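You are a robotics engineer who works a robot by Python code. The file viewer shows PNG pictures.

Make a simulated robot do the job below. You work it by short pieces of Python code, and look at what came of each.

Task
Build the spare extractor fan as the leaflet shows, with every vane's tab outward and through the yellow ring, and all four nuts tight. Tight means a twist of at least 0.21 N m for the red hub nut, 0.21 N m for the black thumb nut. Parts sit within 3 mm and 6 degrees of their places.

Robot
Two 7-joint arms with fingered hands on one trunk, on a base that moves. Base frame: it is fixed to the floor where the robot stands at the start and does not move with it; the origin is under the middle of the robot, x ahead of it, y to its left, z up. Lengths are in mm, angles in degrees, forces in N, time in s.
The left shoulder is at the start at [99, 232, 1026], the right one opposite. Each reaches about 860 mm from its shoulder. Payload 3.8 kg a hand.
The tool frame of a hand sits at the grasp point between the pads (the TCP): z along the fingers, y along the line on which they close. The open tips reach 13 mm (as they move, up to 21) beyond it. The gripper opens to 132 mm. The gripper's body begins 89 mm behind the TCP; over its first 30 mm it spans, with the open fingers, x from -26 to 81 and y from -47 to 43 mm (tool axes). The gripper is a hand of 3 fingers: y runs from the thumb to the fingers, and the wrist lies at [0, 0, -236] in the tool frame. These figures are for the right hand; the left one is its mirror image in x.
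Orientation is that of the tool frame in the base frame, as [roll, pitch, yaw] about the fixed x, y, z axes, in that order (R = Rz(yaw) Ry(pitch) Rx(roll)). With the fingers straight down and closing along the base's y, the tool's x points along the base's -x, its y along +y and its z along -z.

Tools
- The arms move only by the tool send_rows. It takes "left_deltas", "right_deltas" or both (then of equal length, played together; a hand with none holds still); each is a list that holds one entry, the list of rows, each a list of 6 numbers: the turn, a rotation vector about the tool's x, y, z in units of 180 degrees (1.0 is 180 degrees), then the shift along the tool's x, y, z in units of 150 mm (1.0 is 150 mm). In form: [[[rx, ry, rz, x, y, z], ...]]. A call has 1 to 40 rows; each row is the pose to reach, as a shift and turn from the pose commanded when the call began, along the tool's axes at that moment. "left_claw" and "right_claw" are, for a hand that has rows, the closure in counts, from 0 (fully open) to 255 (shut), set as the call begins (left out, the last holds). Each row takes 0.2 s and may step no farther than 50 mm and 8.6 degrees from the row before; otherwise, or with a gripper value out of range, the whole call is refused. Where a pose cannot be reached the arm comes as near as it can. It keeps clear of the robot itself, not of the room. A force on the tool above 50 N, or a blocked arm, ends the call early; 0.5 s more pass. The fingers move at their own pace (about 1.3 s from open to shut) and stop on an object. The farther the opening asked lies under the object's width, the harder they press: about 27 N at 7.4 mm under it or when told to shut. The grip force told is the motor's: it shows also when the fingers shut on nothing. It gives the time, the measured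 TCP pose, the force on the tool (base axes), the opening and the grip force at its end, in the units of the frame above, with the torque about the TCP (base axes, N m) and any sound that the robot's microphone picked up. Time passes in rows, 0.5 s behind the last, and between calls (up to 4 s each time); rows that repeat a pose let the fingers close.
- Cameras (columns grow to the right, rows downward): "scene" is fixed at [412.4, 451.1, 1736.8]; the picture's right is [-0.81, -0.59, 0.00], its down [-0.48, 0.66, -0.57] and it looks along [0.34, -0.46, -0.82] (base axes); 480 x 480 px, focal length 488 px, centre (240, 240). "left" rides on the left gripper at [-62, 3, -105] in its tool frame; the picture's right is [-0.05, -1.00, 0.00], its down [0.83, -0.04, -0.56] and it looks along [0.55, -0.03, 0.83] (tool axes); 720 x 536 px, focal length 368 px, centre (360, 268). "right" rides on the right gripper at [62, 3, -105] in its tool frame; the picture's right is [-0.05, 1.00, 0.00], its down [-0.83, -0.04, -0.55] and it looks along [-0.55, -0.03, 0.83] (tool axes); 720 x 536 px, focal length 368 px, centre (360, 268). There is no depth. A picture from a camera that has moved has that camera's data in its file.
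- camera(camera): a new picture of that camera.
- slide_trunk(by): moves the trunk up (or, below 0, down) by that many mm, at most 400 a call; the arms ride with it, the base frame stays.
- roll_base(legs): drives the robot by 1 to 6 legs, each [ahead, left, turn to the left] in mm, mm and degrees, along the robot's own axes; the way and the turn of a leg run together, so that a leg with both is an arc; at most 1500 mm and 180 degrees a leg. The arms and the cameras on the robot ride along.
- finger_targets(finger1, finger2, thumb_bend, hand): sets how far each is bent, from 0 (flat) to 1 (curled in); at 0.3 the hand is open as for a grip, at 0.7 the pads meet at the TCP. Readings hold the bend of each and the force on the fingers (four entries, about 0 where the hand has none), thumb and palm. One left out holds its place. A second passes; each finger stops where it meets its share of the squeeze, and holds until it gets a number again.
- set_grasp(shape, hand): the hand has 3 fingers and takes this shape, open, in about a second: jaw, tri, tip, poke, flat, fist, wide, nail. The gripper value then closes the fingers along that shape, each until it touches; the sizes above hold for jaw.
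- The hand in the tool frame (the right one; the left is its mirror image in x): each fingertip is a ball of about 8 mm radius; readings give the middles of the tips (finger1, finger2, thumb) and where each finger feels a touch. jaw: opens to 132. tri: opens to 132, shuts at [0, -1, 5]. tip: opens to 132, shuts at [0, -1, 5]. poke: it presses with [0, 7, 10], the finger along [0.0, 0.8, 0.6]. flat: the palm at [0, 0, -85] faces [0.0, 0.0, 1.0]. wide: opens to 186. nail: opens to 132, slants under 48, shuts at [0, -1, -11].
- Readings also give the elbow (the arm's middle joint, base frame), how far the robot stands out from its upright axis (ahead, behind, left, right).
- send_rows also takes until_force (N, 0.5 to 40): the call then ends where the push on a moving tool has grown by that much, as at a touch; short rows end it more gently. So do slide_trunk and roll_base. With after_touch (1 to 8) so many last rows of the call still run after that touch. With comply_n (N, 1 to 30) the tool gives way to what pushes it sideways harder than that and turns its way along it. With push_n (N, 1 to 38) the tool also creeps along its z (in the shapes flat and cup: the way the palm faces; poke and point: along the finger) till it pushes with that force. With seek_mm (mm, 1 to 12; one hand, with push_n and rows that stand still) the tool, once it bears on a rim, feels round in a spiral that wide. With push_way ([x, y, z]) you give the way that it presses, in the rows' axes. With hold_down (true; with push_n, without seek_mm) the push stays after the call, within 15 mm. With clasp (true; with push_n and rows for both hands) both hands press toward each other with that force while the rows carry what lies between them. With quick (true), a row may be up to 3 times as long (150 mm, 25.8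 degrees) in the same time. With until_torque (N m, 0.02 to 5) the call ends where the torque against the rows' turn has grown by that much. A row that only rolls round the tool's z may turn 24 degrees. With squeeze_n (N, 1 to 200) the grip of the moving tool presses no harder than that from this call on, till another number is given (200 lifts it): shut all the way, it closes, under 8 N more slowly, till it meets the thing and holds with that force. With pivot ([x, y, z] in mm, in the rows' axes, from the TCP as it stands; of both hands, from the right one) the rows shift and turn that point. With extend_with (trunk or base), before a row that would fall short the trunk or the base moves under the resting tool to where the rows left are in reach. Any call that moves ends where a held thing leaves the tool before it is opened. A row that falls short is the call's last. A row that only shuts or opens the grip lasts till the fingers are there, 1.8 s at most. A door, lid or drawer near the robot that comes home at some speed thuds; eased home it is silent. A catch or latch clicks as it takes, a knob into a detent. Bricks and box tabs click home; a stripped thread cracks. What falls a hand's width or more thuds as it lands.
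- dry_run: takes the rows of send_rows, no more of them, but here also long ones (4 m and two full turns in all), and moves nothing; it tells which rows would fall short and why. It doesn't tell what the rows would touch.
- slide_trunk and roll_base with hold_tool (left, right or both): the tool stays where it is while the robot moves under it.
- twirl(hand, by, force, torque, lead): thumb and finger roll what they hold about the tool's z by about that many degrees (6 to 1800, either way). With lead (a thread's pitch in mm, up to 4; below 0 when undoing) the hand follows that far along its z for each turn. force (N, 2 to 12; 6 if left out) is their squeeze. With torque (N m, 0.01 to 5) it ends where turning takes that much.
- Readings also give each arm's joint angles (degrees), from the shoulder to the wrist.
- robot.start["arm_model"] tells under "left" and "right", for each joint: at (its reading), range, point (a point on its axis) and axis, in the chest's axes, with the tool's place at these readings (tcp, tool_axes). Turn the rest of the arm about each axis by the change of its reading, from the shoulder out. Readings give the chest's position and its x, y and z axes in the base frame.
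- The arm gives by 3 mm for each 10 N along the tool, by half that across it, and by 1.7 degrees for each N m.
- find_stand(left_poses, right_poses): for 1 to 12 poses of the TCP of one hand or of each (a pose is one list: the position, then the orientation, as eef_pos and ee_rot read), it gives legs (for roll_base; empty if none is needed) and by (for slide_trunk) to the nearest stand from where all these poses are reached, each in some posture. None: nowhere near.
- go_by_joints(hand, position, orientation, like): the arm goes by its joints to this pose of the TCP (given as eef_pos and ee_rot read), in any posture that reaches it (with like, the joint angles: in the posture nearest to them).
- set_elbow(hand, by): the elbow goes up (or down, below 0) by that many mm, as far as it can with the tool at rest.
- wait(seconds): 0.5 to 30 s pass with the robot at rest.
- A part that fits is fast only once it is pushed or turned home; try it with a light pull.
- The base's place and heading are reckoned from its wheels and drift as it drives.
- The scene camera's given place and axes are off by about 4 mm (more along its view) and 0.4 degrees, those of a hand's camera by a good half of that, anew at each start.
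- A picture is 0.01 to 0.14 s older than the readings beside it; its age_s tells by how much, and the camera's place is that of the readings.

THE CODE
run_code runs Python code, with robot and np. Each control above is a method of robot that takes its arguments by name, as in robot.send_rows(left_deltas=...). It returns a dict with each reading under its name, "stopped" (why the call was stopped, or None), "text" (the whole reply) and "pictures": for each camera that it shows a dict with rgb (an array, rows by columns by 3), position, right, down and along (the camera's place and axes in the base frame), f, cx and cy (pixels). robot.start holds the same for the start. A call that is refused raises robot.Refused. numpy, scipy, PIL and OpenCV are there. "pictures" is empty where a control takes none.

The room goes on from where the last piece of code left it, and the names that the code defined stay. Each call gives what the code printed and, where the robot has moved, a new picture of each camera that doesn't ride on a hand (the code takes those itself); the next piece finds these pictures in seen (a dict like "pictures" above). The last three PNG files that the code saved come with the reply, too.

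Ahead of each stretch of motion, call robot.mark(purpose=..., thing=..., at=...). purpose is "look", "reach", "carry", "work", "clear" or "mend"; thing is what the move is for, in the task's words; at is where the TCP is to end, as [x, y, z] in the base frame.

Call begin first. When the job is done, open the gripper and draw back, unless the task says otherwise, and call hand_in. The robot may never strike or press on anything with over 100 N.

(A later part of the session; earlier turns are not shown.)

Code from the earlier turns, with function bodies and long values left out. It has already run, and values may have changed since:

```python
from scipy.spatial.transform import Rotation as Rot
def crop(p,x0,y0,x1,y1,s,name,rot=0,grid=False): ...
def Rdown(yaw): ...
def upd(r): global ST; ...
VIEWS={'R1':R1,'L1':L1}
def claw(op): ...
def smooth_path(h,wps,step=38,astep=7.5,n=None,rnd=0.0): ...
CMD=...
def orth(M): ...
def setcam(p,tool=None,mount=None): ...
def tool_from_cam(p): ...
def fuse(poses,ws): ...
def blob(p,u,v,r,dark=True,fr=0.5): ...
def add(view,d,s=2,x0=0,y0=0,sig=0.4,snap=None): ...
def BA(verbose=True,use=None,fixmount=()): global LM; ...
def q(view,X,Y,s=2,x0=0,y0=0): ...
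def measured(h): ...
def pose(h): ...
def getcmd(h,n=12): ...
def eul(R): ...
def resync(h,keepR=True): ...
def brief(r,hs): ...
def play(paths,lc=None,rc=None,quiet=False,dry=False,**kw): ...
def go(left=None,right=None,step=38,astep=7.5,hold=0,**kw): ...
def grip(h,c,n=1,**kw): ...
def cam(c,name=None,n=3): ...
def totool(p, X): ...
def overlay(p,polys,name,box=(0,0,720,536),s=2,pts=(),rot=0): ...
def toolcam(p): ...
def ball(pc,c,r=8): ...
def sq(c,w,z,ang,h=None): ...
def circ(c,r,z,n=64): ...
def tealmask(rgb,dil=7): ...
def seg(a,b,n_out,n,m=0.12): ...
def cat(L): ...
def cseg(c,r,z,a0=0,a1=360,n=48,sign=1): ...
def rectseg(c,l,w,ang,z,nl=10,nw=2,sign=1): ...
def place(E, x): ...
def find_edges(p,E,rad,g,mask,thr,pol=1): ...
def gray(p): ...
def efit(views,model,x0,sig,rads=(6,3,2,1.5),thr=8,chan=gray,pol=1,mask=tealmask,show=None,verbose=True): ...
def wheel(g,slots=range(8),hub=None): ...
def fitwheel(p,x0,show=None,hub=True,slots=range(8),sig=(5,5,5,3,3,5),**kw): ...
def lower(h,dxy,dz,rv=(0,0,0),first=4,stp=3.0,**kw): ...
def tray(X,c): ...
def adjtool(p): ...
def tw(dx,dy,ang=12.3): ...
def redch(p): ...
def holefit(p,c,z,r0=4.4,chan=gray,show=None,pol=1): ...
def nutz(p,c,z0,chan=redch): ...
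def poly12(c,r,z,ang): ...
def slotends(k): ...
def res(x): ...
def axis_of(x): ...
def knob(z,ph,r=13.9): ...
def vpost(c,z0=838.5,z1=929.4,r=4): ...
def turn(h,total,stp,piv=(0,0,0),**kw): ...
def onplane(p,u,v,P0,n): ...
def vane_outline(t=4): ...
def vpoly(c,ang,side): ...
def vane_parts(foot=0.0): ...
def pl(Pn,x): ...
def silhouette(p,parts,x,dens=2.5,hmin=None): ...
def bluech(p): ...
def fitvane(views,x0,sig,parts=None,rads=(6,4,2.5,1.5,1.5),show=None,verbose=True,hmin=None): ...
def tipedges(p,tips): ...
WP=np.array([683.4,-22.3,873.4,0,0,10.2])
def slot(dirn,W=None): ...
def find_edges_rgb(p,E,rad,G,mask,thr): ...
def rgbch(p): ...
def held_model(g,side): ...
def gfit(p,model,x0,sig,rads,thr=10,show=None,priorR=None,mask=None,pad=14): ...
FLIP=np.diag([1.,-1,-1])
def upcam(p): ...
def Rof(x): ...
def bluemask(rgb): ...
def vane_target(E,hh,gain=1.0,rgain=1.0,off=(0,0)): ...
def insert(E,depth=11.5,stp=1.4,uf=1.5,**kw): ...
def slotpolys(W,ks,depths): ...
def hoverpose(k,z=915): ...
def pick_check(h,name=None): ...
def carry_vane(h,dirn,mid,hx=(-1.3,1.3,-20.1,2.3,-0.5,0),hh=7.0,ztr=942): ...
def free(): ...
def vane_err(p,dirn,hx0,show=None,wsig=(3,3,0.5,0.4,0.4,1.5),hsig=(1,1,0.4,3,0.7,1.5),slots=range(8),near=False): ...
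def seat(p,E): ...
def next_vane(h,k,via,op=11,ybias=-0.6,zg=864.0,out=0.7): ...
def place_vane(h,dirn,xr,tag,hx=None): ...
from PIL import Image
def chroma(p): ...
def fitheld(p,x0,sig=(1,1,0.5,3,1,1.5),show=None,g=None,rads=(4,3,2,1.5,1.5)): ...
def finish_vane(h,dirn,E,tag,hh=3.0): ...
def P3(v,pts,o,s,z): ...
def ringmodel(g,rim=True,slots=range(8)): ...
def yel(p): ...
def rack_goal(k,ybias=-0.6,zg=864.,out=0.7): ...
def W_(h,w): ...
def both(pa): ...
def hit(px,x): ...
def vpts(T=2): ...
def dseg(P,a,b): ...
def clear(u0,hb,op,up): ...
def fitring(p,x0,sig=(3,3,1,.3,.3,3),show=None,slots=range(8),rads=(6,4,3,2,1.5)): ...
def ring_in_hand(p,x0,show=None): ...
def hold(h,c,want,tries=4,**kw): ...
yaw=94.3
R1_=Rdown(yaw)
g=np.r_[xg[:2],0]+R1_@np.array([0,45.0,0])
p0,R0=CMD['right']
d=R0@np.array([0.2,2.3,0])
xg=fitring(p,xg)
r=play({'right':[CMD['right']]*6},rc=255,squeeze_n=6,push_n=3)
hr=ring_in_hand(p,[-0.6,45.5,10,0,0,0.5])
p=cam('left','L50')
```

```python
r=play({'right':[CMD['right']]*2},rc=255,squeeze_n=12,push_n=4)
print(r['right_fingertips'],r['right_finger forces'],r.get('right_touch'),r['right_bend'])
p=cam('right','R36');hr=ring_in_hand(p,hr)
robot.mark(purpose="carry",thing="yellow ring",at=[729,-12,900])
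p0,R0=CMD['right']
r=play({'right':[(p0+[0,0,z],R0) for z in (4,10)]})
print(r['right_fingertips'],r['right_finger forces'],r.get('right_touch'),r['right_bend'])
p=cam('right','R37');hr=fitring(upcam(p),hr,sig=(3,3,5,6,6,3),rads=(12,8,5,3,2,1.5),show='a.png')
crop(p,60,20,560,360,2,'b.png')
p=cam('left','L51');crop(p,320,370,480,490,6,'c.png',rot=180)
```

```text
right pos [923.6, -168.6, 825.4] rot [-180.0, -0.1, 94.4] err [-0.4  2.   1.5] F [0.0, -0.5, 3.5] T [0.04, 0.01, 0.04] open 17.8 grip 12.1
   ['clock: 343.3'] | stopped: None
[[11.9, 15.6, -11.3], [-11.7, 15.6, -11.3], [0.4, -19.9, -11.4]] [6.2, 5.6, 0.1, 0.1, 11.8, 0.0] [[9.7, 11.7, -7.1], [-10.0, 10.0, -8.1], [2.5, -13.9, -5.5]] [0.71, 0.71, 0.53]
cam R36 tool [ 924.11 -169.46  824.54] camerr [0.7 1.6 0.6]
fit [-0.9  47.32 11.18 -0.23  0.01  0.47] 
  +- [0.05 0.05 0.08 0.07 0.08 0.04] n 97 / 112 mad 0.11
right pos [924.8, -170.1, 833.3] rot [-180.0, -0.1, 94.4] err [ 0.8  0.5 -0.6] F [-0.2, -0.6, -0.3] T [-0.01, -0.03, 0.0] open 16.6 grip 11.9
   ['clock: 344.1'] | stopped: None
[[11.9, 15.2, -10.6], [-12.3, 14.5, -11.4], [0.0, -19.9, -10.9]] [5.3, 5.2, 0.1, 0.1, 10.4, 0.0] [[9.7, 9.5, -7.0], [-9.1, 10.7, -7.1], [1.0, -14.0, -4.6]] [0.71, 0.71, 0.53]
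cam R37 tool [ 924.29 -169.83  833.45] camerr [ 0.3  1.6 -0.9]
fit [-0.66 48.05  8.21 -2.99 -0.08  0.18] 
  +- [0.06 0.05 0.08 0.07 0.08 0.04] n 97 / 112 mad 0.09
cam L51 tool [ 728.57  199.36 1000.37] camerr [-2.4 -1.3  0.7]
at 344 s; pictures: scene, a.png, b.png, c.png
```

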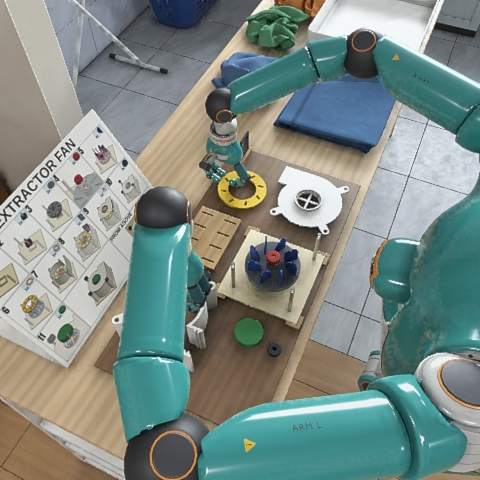

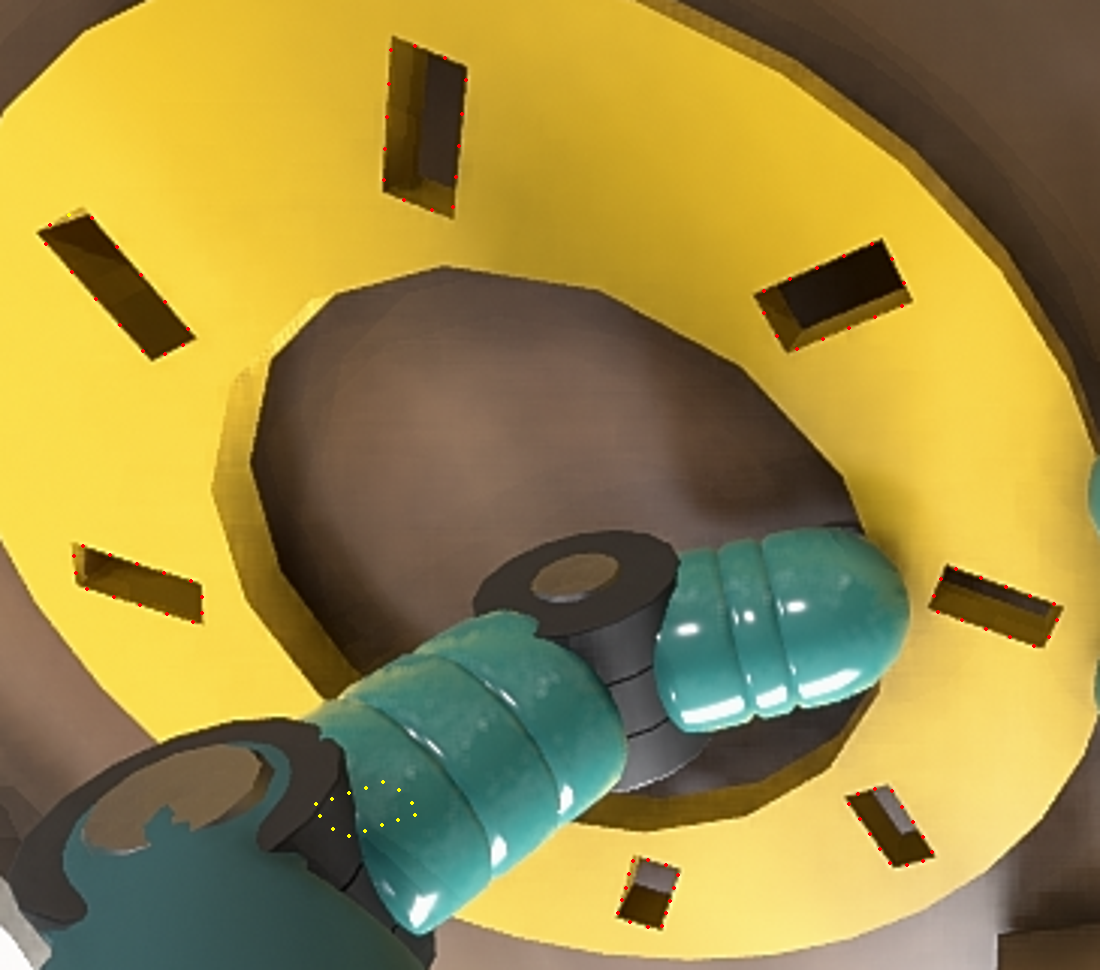

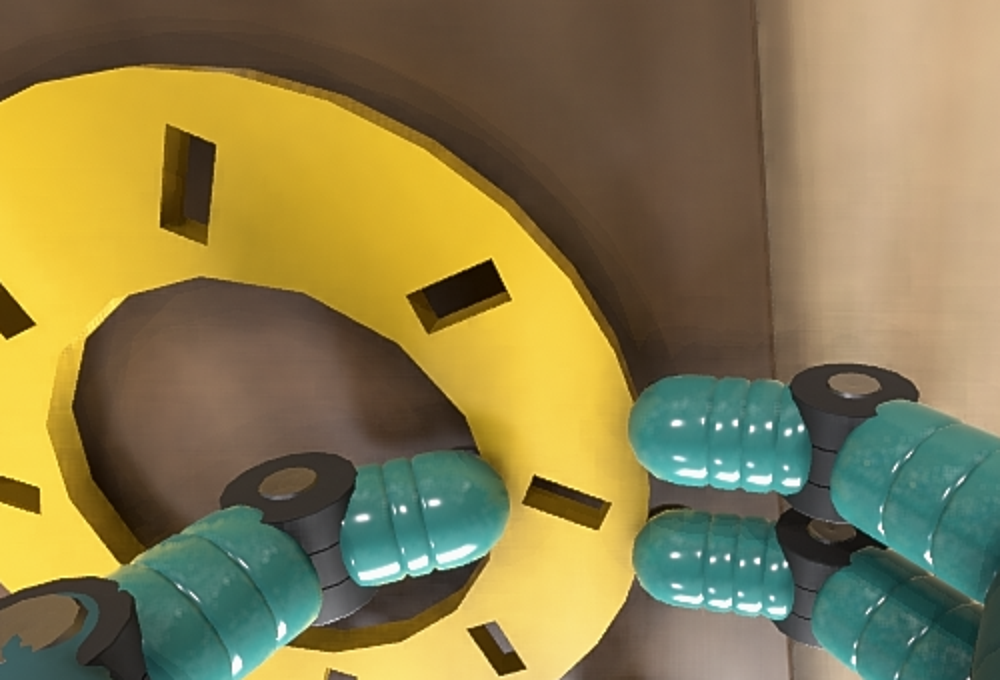

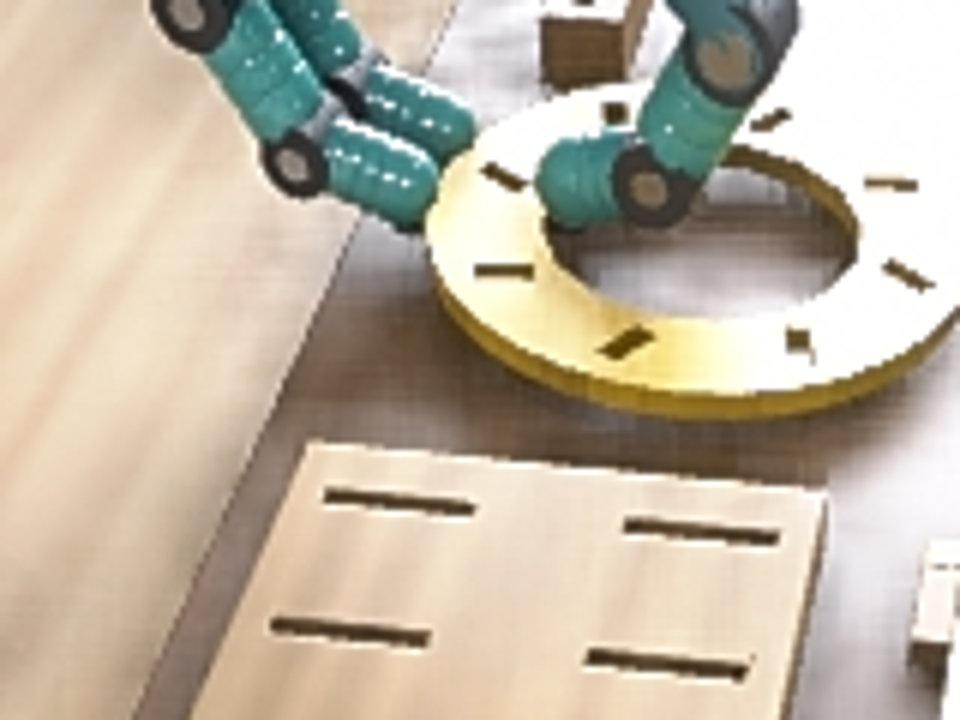

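```python
r=upd(robot.wait(seconds=1.2))
print(r['right_opening'],r['right_finger_force'],r['right_fingertips'],r['right_finger forces'],r.get('right_touch'),r['right_mean force'])
p=cam('right','R38');hr=fitring(upcam(p),hr,sig=(3,3,5,6,6,3),rads=(12,8,5,3,2,1.5),show='a.png')
```

```text
16.6 12.1 [[11.9, 15.2, -10.6], [-12.3, 14.5, -11.4], [0.0, -19.9, -10.9]] [5.2, 5.1, 0.0, 0.0, 10.4, 0.0] [[9.1, 10.0, -7.0], [-9.3, 10.1, -7.3], [0.5, -13.5, -5.0]] [-0.14, 0.02, -0.27]
cam R38 tool [ 924.47 -169.77  833.51] camerr [ 0.6  1.7 -0.8]
fit [-0.68 48.08  8.11 -3.04 -0.06  0.18] 
  +- [0.05 0.05 0.09 0.07 0.08 0.04] n 97 / 112 mad 0.1
at 345 s; pictures: scene, a.png
```

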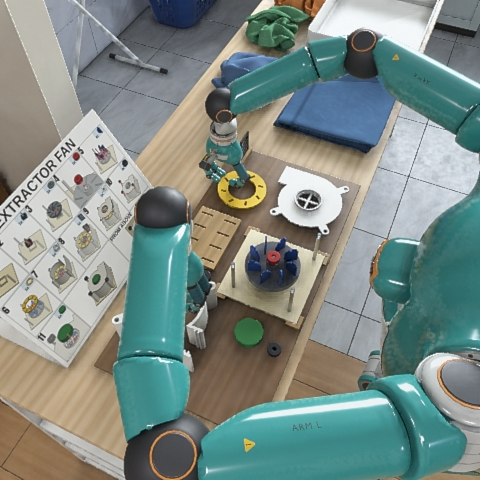

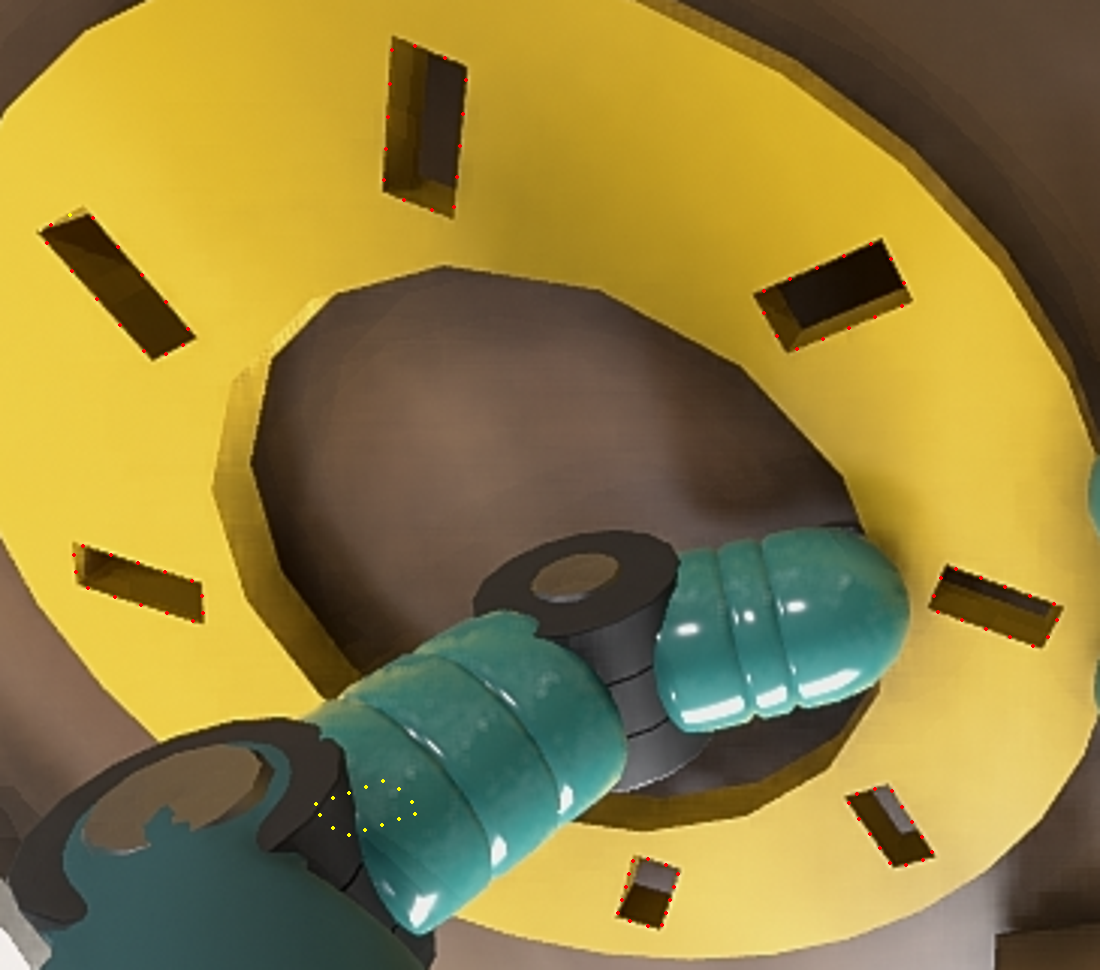

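```python
WP[:]=[684.6,-21.6,872.6,0,0,11.7]
def pose_for(hx,P,yaw):
    """tool pose that puts the held thing (pose hx in the upright tool frame) level at P with this yaw"""
    Ru=Rof([0,0,0,0,0,yaw])@Rof(hx).T;return np.array(P,float)-Ru@np.array(hx[:3]),Ru@FLIP
pe,Re=pose_for(hr,[WP[0],WP[1],923.0],WP[5]+90);print(pe,eul(Re))
p0,R0=CMD['right'];Rm=Rot.from_matrix([R0,Re]).mean().as_matrix()
path=smooth_path('right',[(p0+[0,0,25],R0),(p0+[-25,20,75],Rm),(np.r_[pe[:2]*0.55+p0[:2]*0.45,932],Re),(pe+[6,-5,17],Re),(pe,Re)],step=22)
play({'right':path},dry=True)
robot.mark(purpose="carry",thing="yellow ring",at=(pe-[0,0,15]).round(1).tolist())
r=play({'right':path})
p=cam('right','R39');hr=fitring(upcam(p),hr,sig=(3,3,5,6,6,3),rads=(8,5,3,2,1.5))
def vane_outline(k,W):
    o=np.array([(-14,-2.7),(-14,14),(-4.9,27.2),(0.3,27.2),(0.3,30),(1.8,34.3),(9.7,34.3),(11.2,30),(11.2,27.2),(14,27.2),(14,-2.7)])
    a=np.radians(45*k);c=np.array([41*np.cos(a),41*np.sin(a),2.7]);Rk=Rof([0,0,0,0,0,45*k-25])
    return [pl(np.c_[o[:,0],s*np.where(o[:,1]>34,0.5,1.96),o[:,1]]@Rk.T+c,W) for s in (1,-1)]
def wheel_lines(W): return sum([vane_outline(k,W) for k in range(8)],[])+[(pl(circ((0,0),59,0),W),1),(pl(circ((0,0),15,30.4),W),1)]
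overlay(p,wheel_lines(WP),'a.png',box=(60,20,440,360),s=3)
crop(p,60,20,440,360,3,'b.png')
p=cam('left','L52');overlay(p,wheel_lines(WP),'c.png',box=(200,330,380,480),s=6,rot=180)
```

```text
[731.09 -11.44 912.35] [-176.96    0.06  101.52]
16 every row is in reach
right pos [731.2, -11.3, 908.9] rot [-177.2, 0.2, 101.6] err [ 0.1  0.1 -3.4] F [-0.7, 0.1, -0.1] T [0.0, -0.03, 0.01] open 16.4 grip 11.5
   ['clock: 348.9'] | stopped: None
cam R39 tool [731.35  -9.63 908.57] camerr [ 0.4  3.  -4.1]
fit [-0.68 47.98  7.79 -3.37 -0.31  0.28] 
  +- [0.06 0.05 0.09 0.07 0.08 0.04] n 97 / 112 mad 0.13
cam L52 tool [ 728.61  199.3  1000.18] camerr [-2.3 -1.4  0.3]
at 349 s; pictures: scene, a.png, b.png, c.png
```

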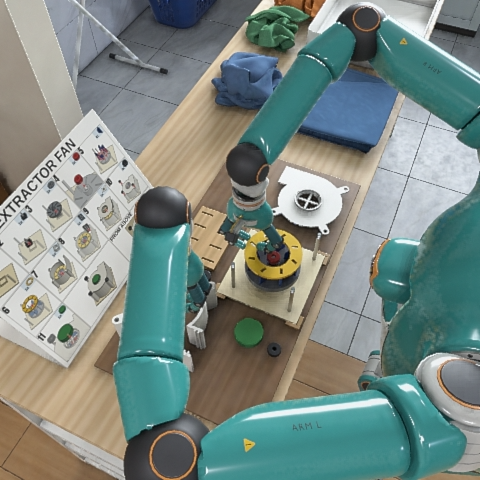

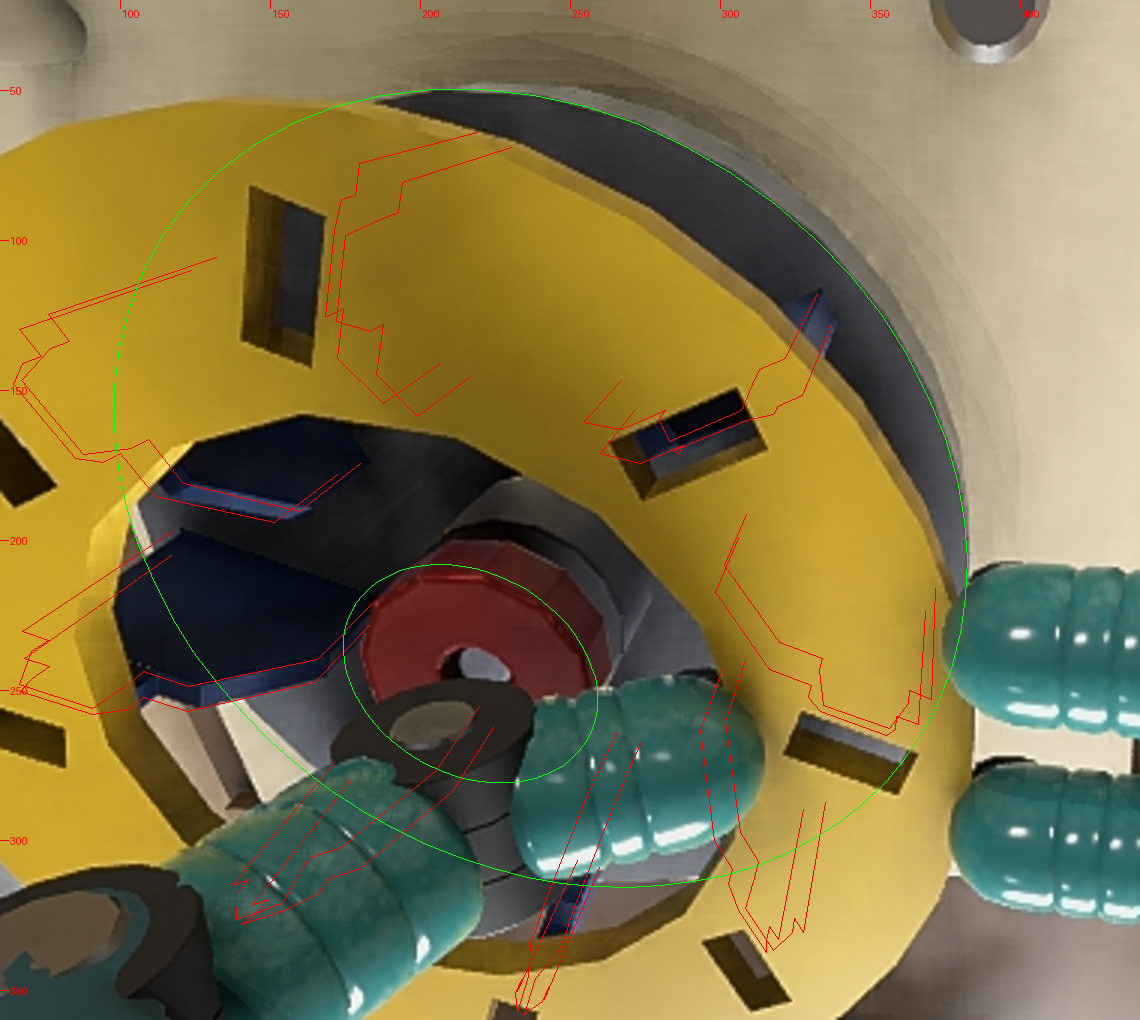

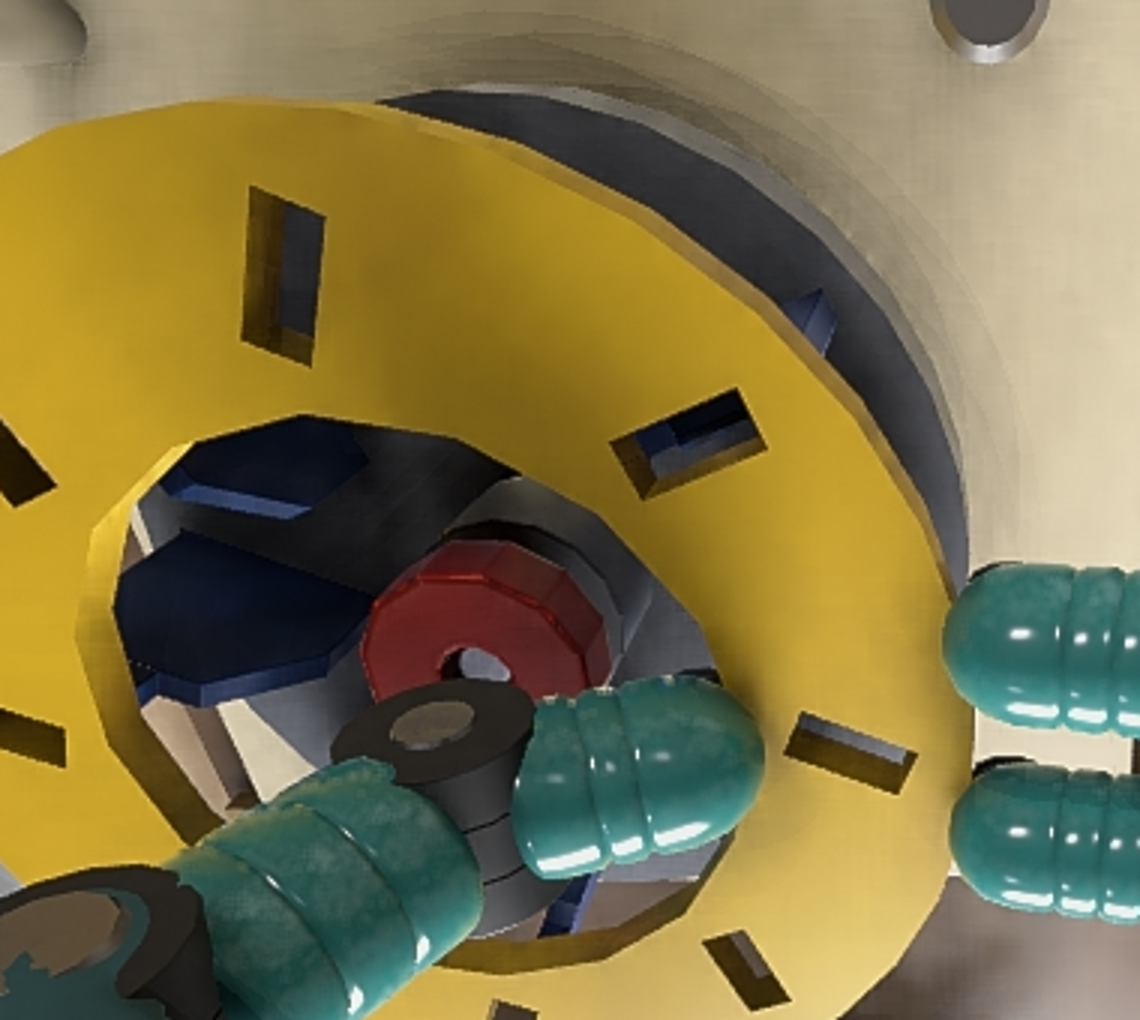

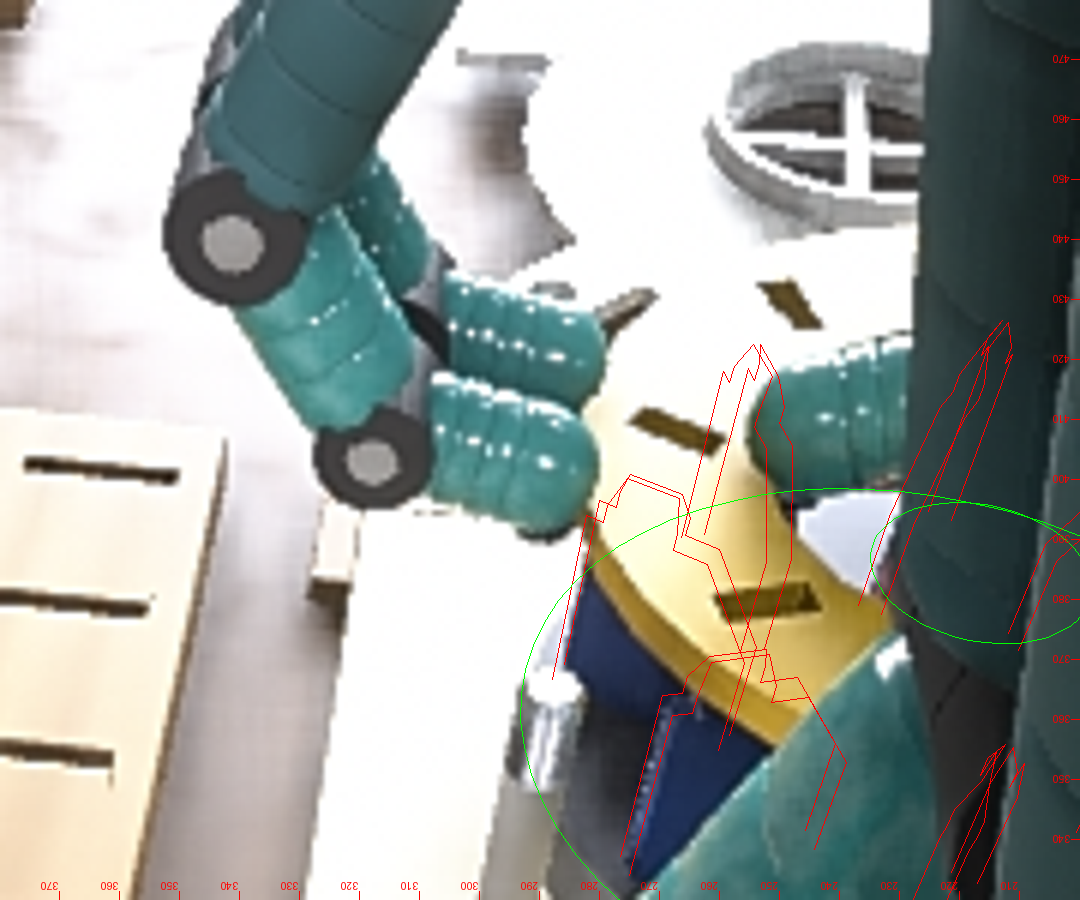

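```python
p=cam('right','R40');hr=fitring(upcam(p),hr,sig=(3,3,5,6,6,3),rads=(3,2,1.5))
def vp(k,u,s,h):
    a=np.radians(45*k);c=np.array([41*np.cos(a),41*np.sin(a),2.7]);return Rof([0,0,0,0,0,45*k-25])@np.array([u,s*1.96,h])+c
def vedge(k,a,b,s,n=6,m=0.15): return seg(vp(k,a[0],s,a[1]),vp(k,b[0],s,b[1]),(0,0,1),n,m)
def vcross(k,a): return seg(vp(k,a[0],1,a[1]),vp(k,a[0],-1,a[1]),(0,0,1),3,0.25)
KN,SH,TB=(-14,14),(-4.9,27.2),(0.3,27.2)
L=[vedge(k,KN,SH,s) for k in (3,4) for s in (1,-1)]+[vcross(4,KN),vcross(4,SH),vcross(3,KN),vcross(1,(14,-2.7)),vedge(4,SH,TB,1,3),vedge(4,SH,TB,-1,3),vedge(4,(-14,-2.7),(14,-2.7),-1,8)]
L+=[vedge(1,(14,-2.7),(14,6),s,4) for s in (1,-1)]+[vedge(6,(-10,19.8),SH,s,4) for s in (1,-1)]
Em=cat(L)
w0=WP+[0,0,-2,0,0,0]
xw,info=gfit(p,lambda x:place(Em,x),w0,(3,3,4,0.3,0.3,1),(5,3,2,1.5),show='a.png');print(xw,info)
t,Rr=adjtool(p);c=t+Rr@FLIP@hr[:3];Rg=Rr@FLIP@Rof(hr)
print('ring centre',c,'rel',c-xw[:3],'rot',np.degrees(Rot.from_matrix(Rof([0,0,0,0,0,xw[5]+90]).T@Rg).as_rotvec()),measured('right')[0],CMD['right'][0])
pL=cam('left','L53');xl=fitring(pL,np.r_[c,0,0,11.7],sig=(3,3,4,0.3,0.3,0.3),slots=(0,1,7),show='b.png')
```

```text
cam R40 tool [731.35  -9.63 908.57] camerr [ 0.4  3.  -4.1]
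fit [-0.68 47.98  7.79 -3.37 -0.31  0.28] 
  +- [0.06 0.05 0.09 0.07 0.08 0.04] n 97 / 112 mad 0.13
[685.38 -21.46 871.4    0.56  -0.12  11.86] {'n': 59, 'N': 66, 'mad': 0.21, 'sd': array([0.23, 0.3 , 0.39, 0.19, 0.28, 0.16])}
ring centre [684.9  -19.78 918.7 ] rel [-0.49  1.68 47.3 ] rot [-0.56 -0.21 -0.06] [731.2 -11.3 908.9] [731.09 -11.44 912.35]
cam L53 tool [ 728.61  199.3  1000.18] camerr [-2.3 -1.4  0.3]
fit [683.42 -20.03 919.69   0.01  -0.07  11.71] 
  +- [0.17 1.71 1.22 0.25 0.3  0.22] n 42 / 42 mad 0.15
at 349 s; pictures: a.png, b.png
```

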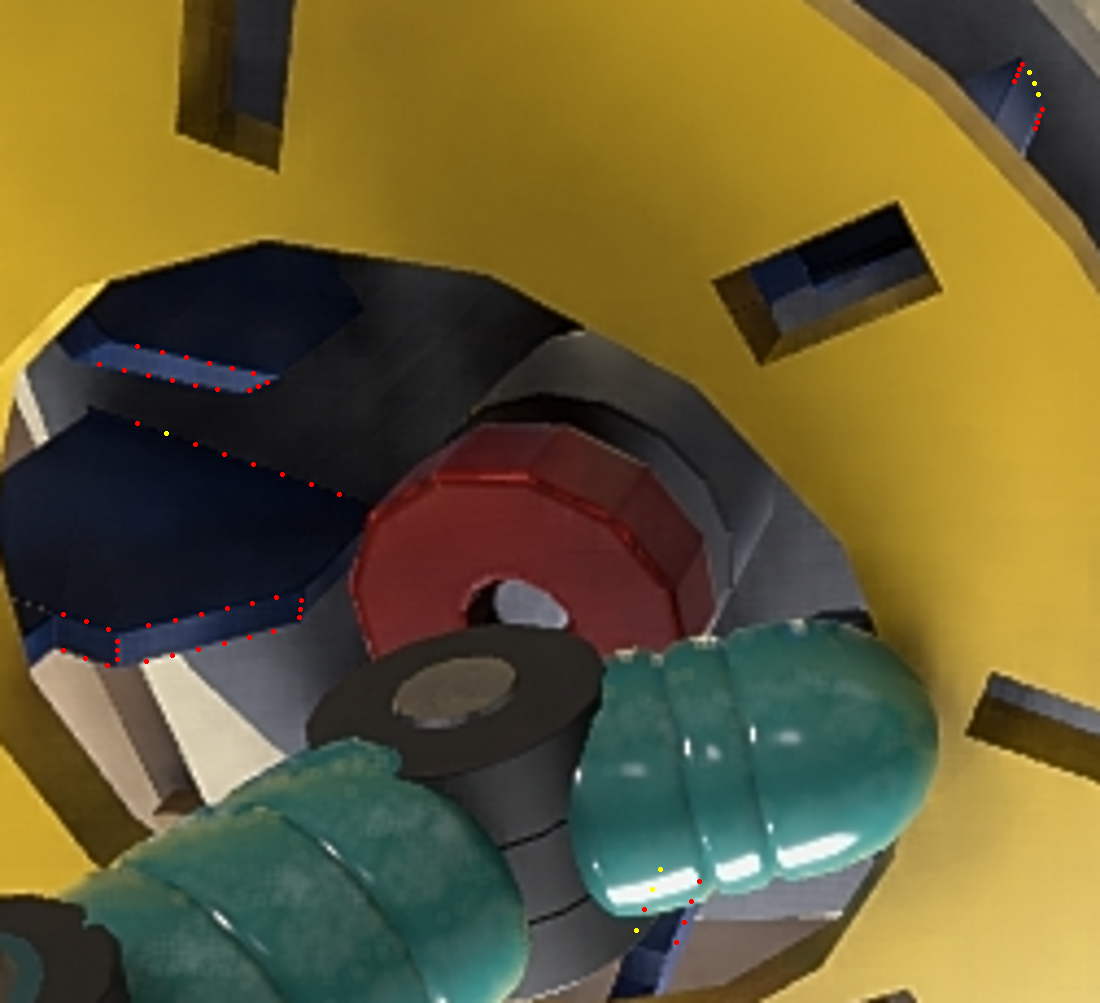

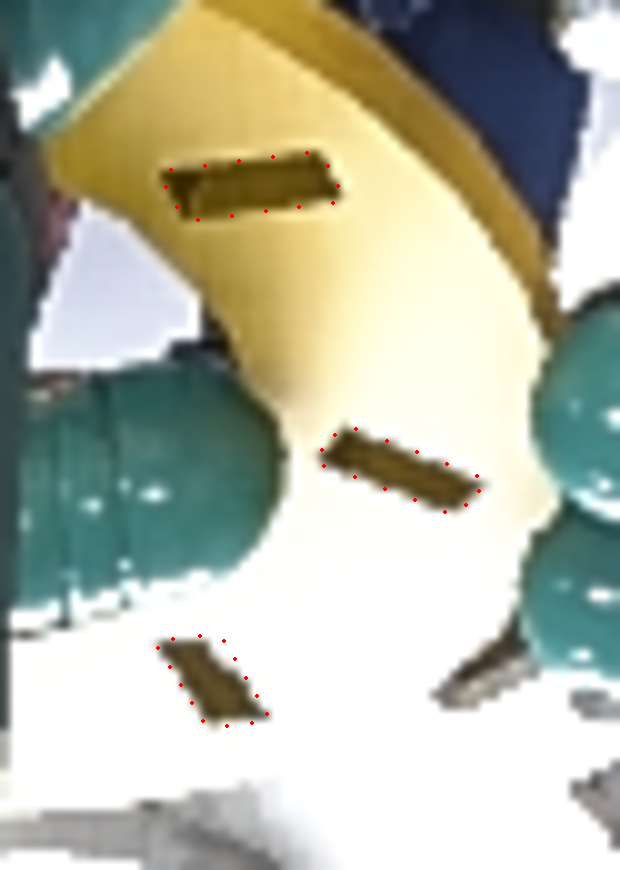

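```python
def ring_err(name,w0):
    global hr
    p=cam('right',name);hr=fitring(upcam(p),hr,sig=(3,3,5,6,6,3),rads=(4,3,2,1.5))
    xw,info=gfit(p,lambda x:place(Em,x),w0,(3,3,3,0.2,0.2,0.5),(5,3,2,1.5),show='a.png')
    t,Rr=adjtool(p);c=t+Rr@FLIP@hr[:3];Rg=Rr@FLIP@Rof(hr);tip=pl(np.array([[0,0,35.]]),xw)[0]
    rv=Rot.from_matrix(Rof([0,0,0,0,0,xw[5]+90])@Rg.T).as_rotvec()
    print('wheel',xw,info['n'],info['mad'],'ring-seat',c-tip,'corr',np.degrees(rv));return c-tip,rv,c-t,xw
def corrected(h,d,rv,arm,dz=0):
    p0,R0=CMD[h];dR=Rot.from_rotvec(rv).as_matrix();return p0+arm-dR@arm-np.r_[d[:2],dz],dR@R0
d,rv,arm,xw=ring_err('R40',xw)
play({'right':[corrected('right',d*0.6,rv*0.6,arm,1.5),corrected('right',d*0.85,rv,arm,3.5)]})
d,rv,arm,xw=ring_err('R41',WP+[0.4,0,-0.5,0,0,0])
```

```text
cam R40 tool [731.35  -9.63 908.57] camerr [ 0.4  3.  -4.1]
fit [-0.68 47.98  7.79 -3.37 -0.31  0.28] 
  +- [0.06 0.05 0.09 0.07 0.08 0.04] n 97 / 112 mad 0.13
wheel [685.45 -21.33 871.52   0.7   -0.14  11.88] 59 0.19 ring-seat [-0.46  1.98 12.19] corr [-0.33  0.51  0.09]
right pos [730.7, -12.2, 906.5] rot [-176.8, 0.3, 101.4] err [-0.7  0.9 -1.9] F [-0.7, -0.1, 0.3] T [0.01, 0.0, -0.01] open 15.9 grip 12.1
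   ['clock: 349.6'] | stopped: None
cam R41 tool [731.38 -11.85 905.87] camerr [ 0.5  1.5 -3. ]
fit [-0.63 47.68  8.82 -2.1   0.09  0.26] 
  +- [0.06 0.05 0.09 0.07 0.08 0.04] n 97 / 112 mad 0.13
wheel [685.38 -21.48 872.73   0.39  -0.09  11.84] 60 0.27 ring-seat [ 0.02 -0.04  9.69] corr [ 0.63 -1.08  0.13]
at 350 s; pictures: scene, a.png
```

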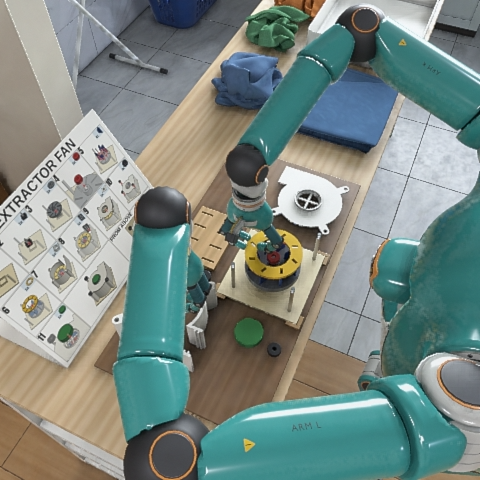

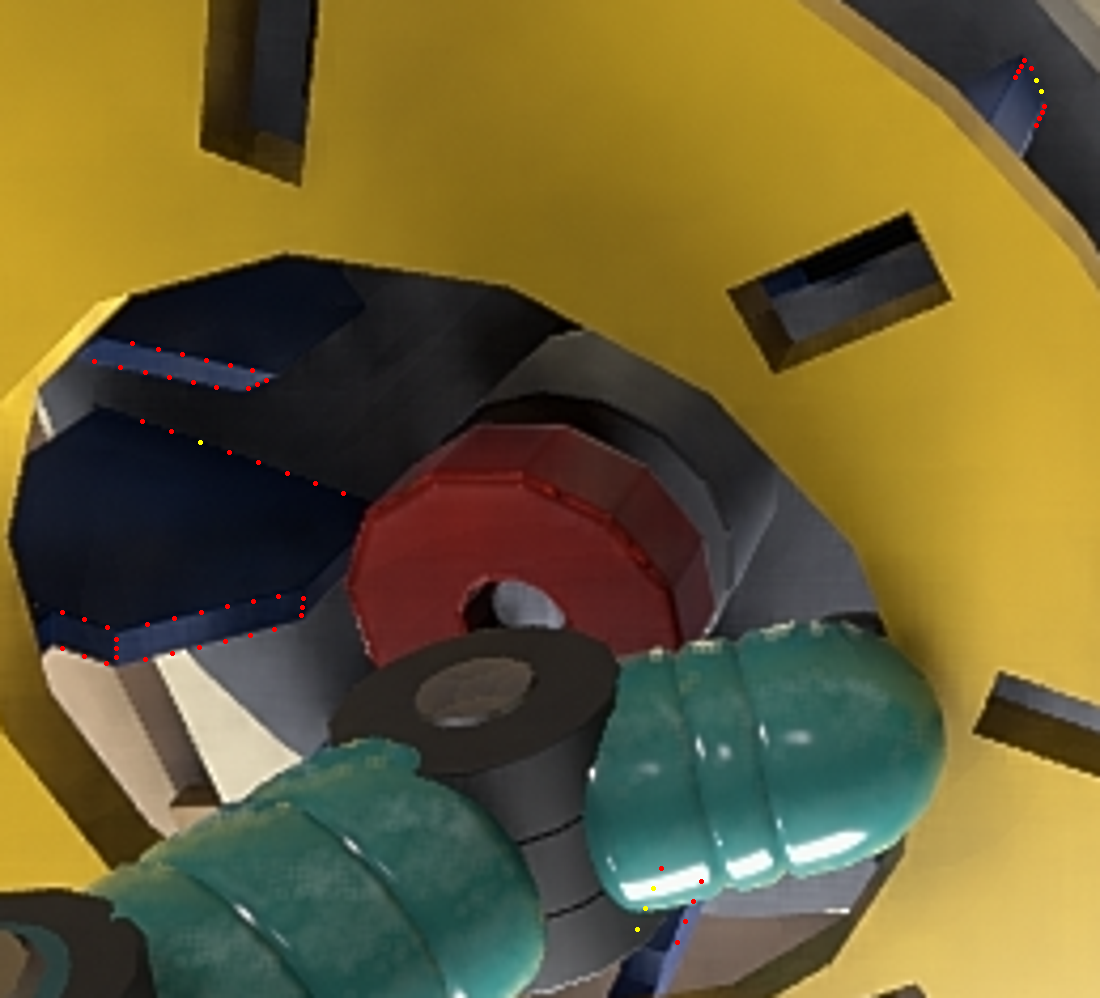

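```python
r=play({'right':[corrected('right',d,rv*0.7*min(1,z/1.5),arm,z) for z in (1,2.5,4,5.5,7)]},until_force=1.6)
print(r['right_finger forces'],r.get('right_touch'))
d,rv,arm,xw=ring_err('R42',WP+[0.4,0,-0.5,0,0,0]);crop(VIEWS['R42'],30,20,440,390,2.7,'b.png')
p=cam('left','L54');crop(p,220,340,360,460,7,'c.png',rot=180)
```

```text
right pos [732.5, -12.3, 901.1] rot [-177.1, 0.1, 101.5] err [0.9 0.1 0.4] F [-0.1, 0.6, -0.5] T [0.01, 0.0, 0.01] open 15.9 grip 11.5
   ['clock: 350.9'] | stopped: None
[5.3, 5.3, 0.1, 0.0, 10.2, 0.0] [[9.5, 9.8, -7.1], [-8.6, 10.6, -6.8], [0.7, -13.6, -4.8]]
cam R42 tool [731.92 -10.47 900.32] camerr [-0.   3.2 -0.9]
fit [-0.63 47.68  8.8  -2.12  0.15  0.24] 
  +- [0.05 0.05 0.08 0.07 0.08 0.04] n 97 / 112 mad 0.08
wheel [684.97 -21.13 872.36   0.18  -0.05  11.62] 47 0.22 ring-seat [0.86 0.78 4.13] corr [ 0.37 -0.69 -0.11]
cam L54 tool [ 728.62  199.36 1000.12] camerr [-2.3 -1.3  0.2]
at 351 s; pictures: scene, a.png, b.png, c.png
```

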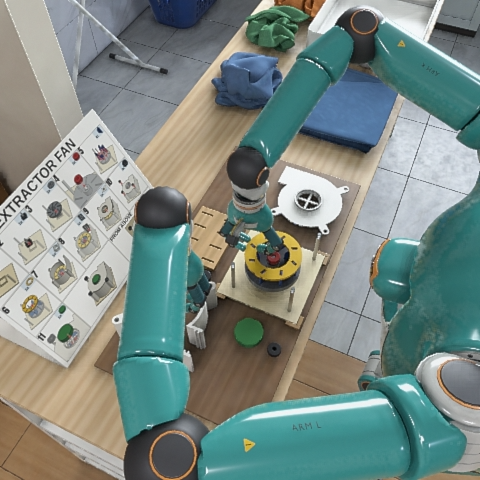

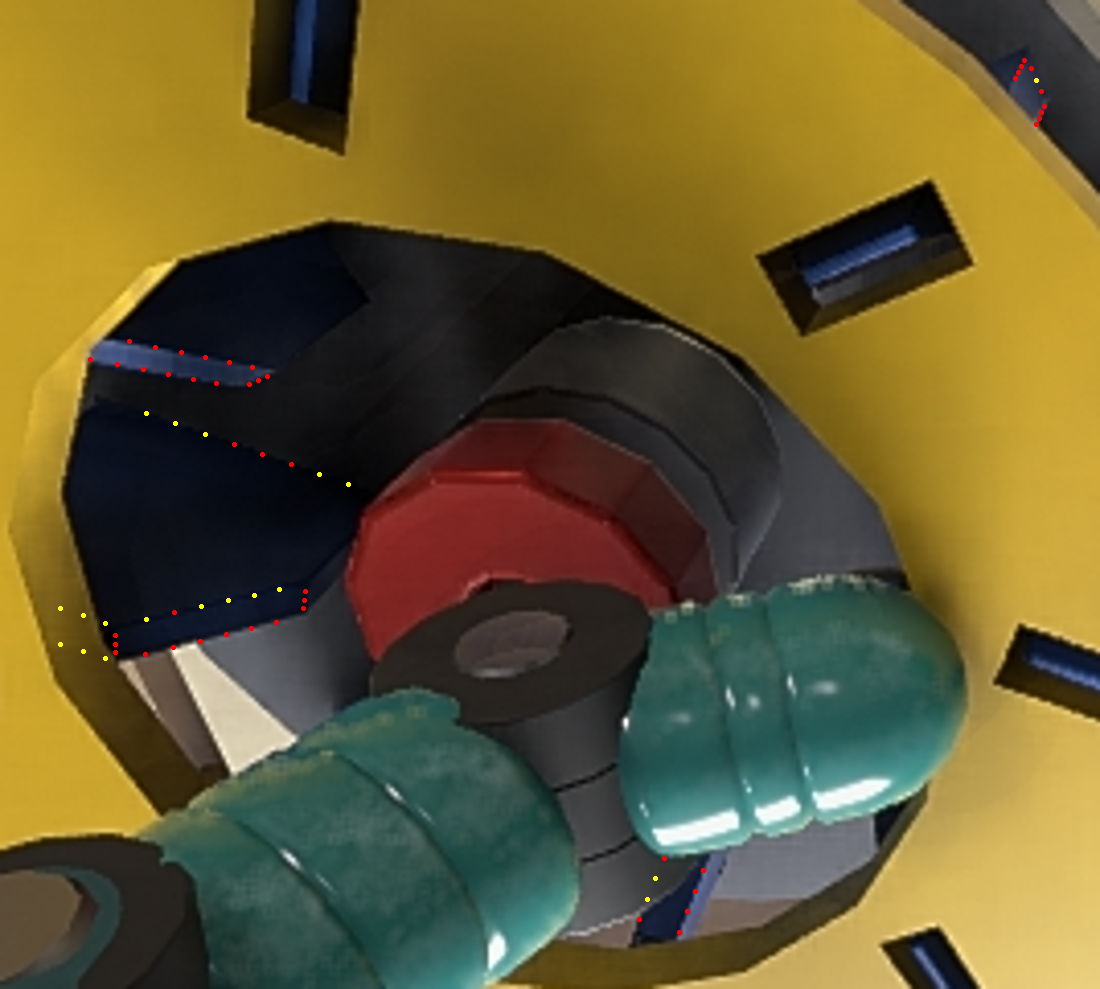

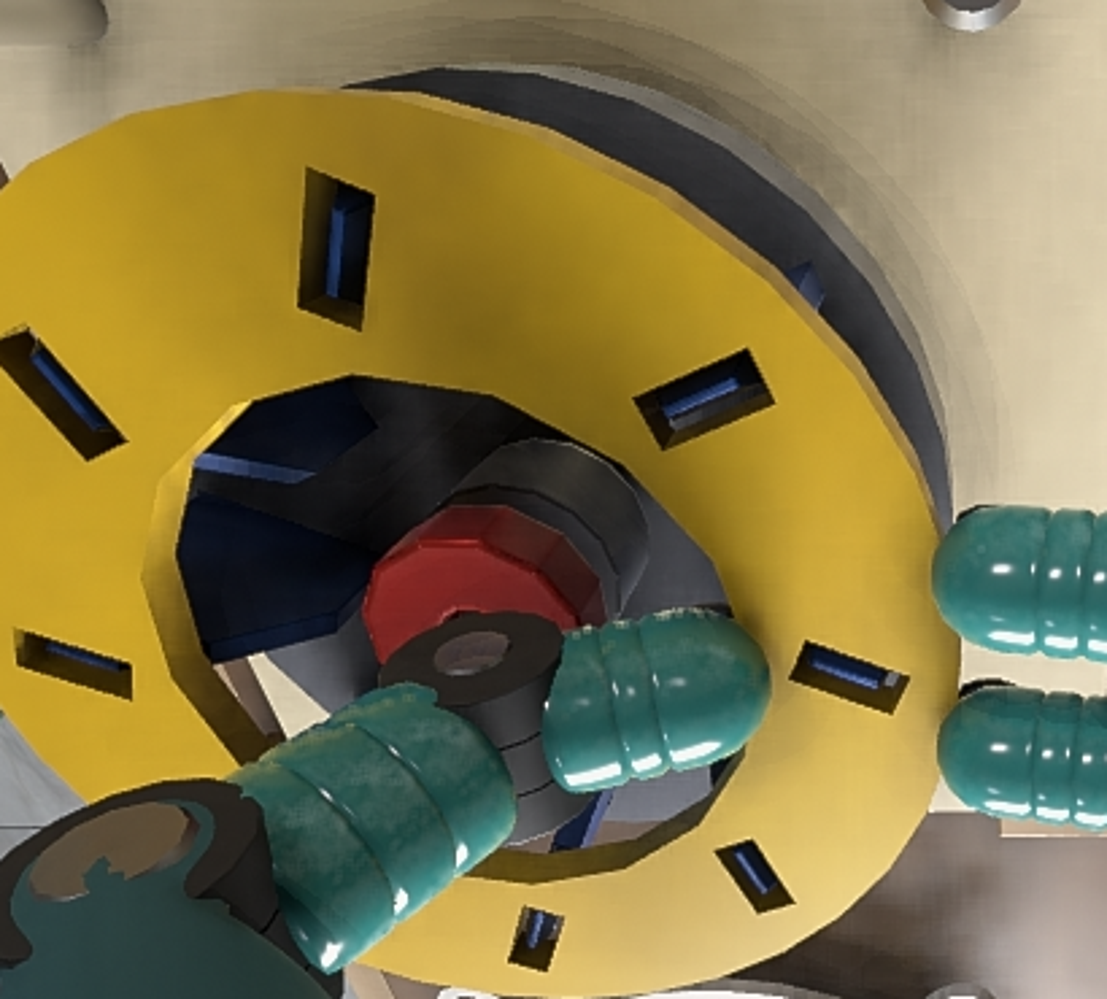

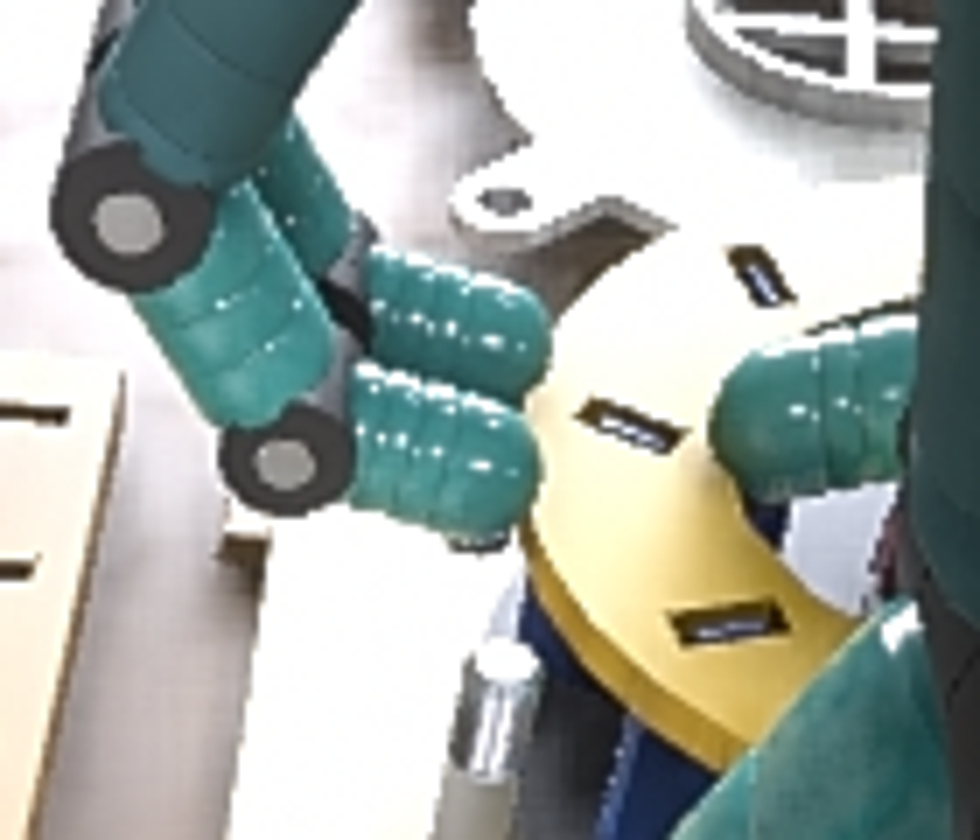

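```python
r=play({'right':[corrected('right',d*0.7,rv*0.7,arm,z) for z in (1,2.2,3.3,4.2)]},until_force=1.5)
print(r['right_finger forces'],r.get('right_touch'))
d,rv,arm,xw=ring_err('R43',WP+[0.4,0,-0.5,0,0,0])
robot.mark(purpose="clear",thing="yellow ring",at=[732,-12,960])
r=grip('right',claw(30))
p=cam('right','R44');xg=fitring(p,np.r_[WP[:2],907.5,0,0,11.7],sig=(3,3,3,3,3,3),rads=(4,3,2,1.5));crop(p,10,20,460,400,2.4,'b.png')
```

```text
right pos [732.4, -13.1, 898.9] rot [-177.7, -0.1, 101.5] err [ 1.3 -0.1  0.6] F [0.2, -0.1, 0.6] T [0.0, -0.02, 0.01] open 16.0 grip 12.0
   ['clock: 352.4', "stopped in row 4 (right hand): the force on the tool changed by as much as was asked; the commanded pose now lies on the row's line, as far along as the tool got"] | stopped: stopped in row 4 (right hand): the force on the tool changed by as much as was asked; the commanded pose now lies on the row's line, as far along as the tool got
[5.7, 5.4, 0.0, 0.0, 10.9, 0.1] [[8.2, 10.0, -7.0], [-9.1, 10.3, -6.3], [-0.2, -13.6, -5.8]]
cam R43 tool [731.32 -12.22 898.22] camerr [-0.4  2.1 -0.6]
fit [-0.63 47.65  8.91 -2.06  0.09  0.25] 
  +- [0.04 0.05 0.07 0.07 0.08 0.04] n 98 / 112 mad 0.08
wheel [684.93 -22.84 871.07   0.15  -0.04  11.55] 45 0.3 ring-seat [0.2  0.64 2.8 ] corr [ 0.03 -0.03 -0.22]
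right pos [732.4, -13.2, 898.9] rot [-177.7, -0.1, 101.5] err [ 1.3 -0.2  0.6] F [0.5, 0.1, -0.2] T [0.02, 0.02, 0.0] open 29.0 grip 0.0
   ['clock: 353.6'] | stopped: None
   tips [[12.3, 23.2, -10.2], [-12.4, 23.4, -11.4], [-0.9, -25.6, -12.5]] ff [0.0, 0.0, 0.0, 0.0, 0.1, 0.1] {}
cam R44 tool [731.33 -12.25 898.18] camerr [-0.4  2.1 -0.7]
fit [684.6  -22.52 908.65   0.07  -0.3   11.88] 
  +- [0.04 0.05 0.07 0.08 0.06 0.04] n 98 / 112 mad 0.07
at 354 s; pictures: scene, a.png, b.png
```

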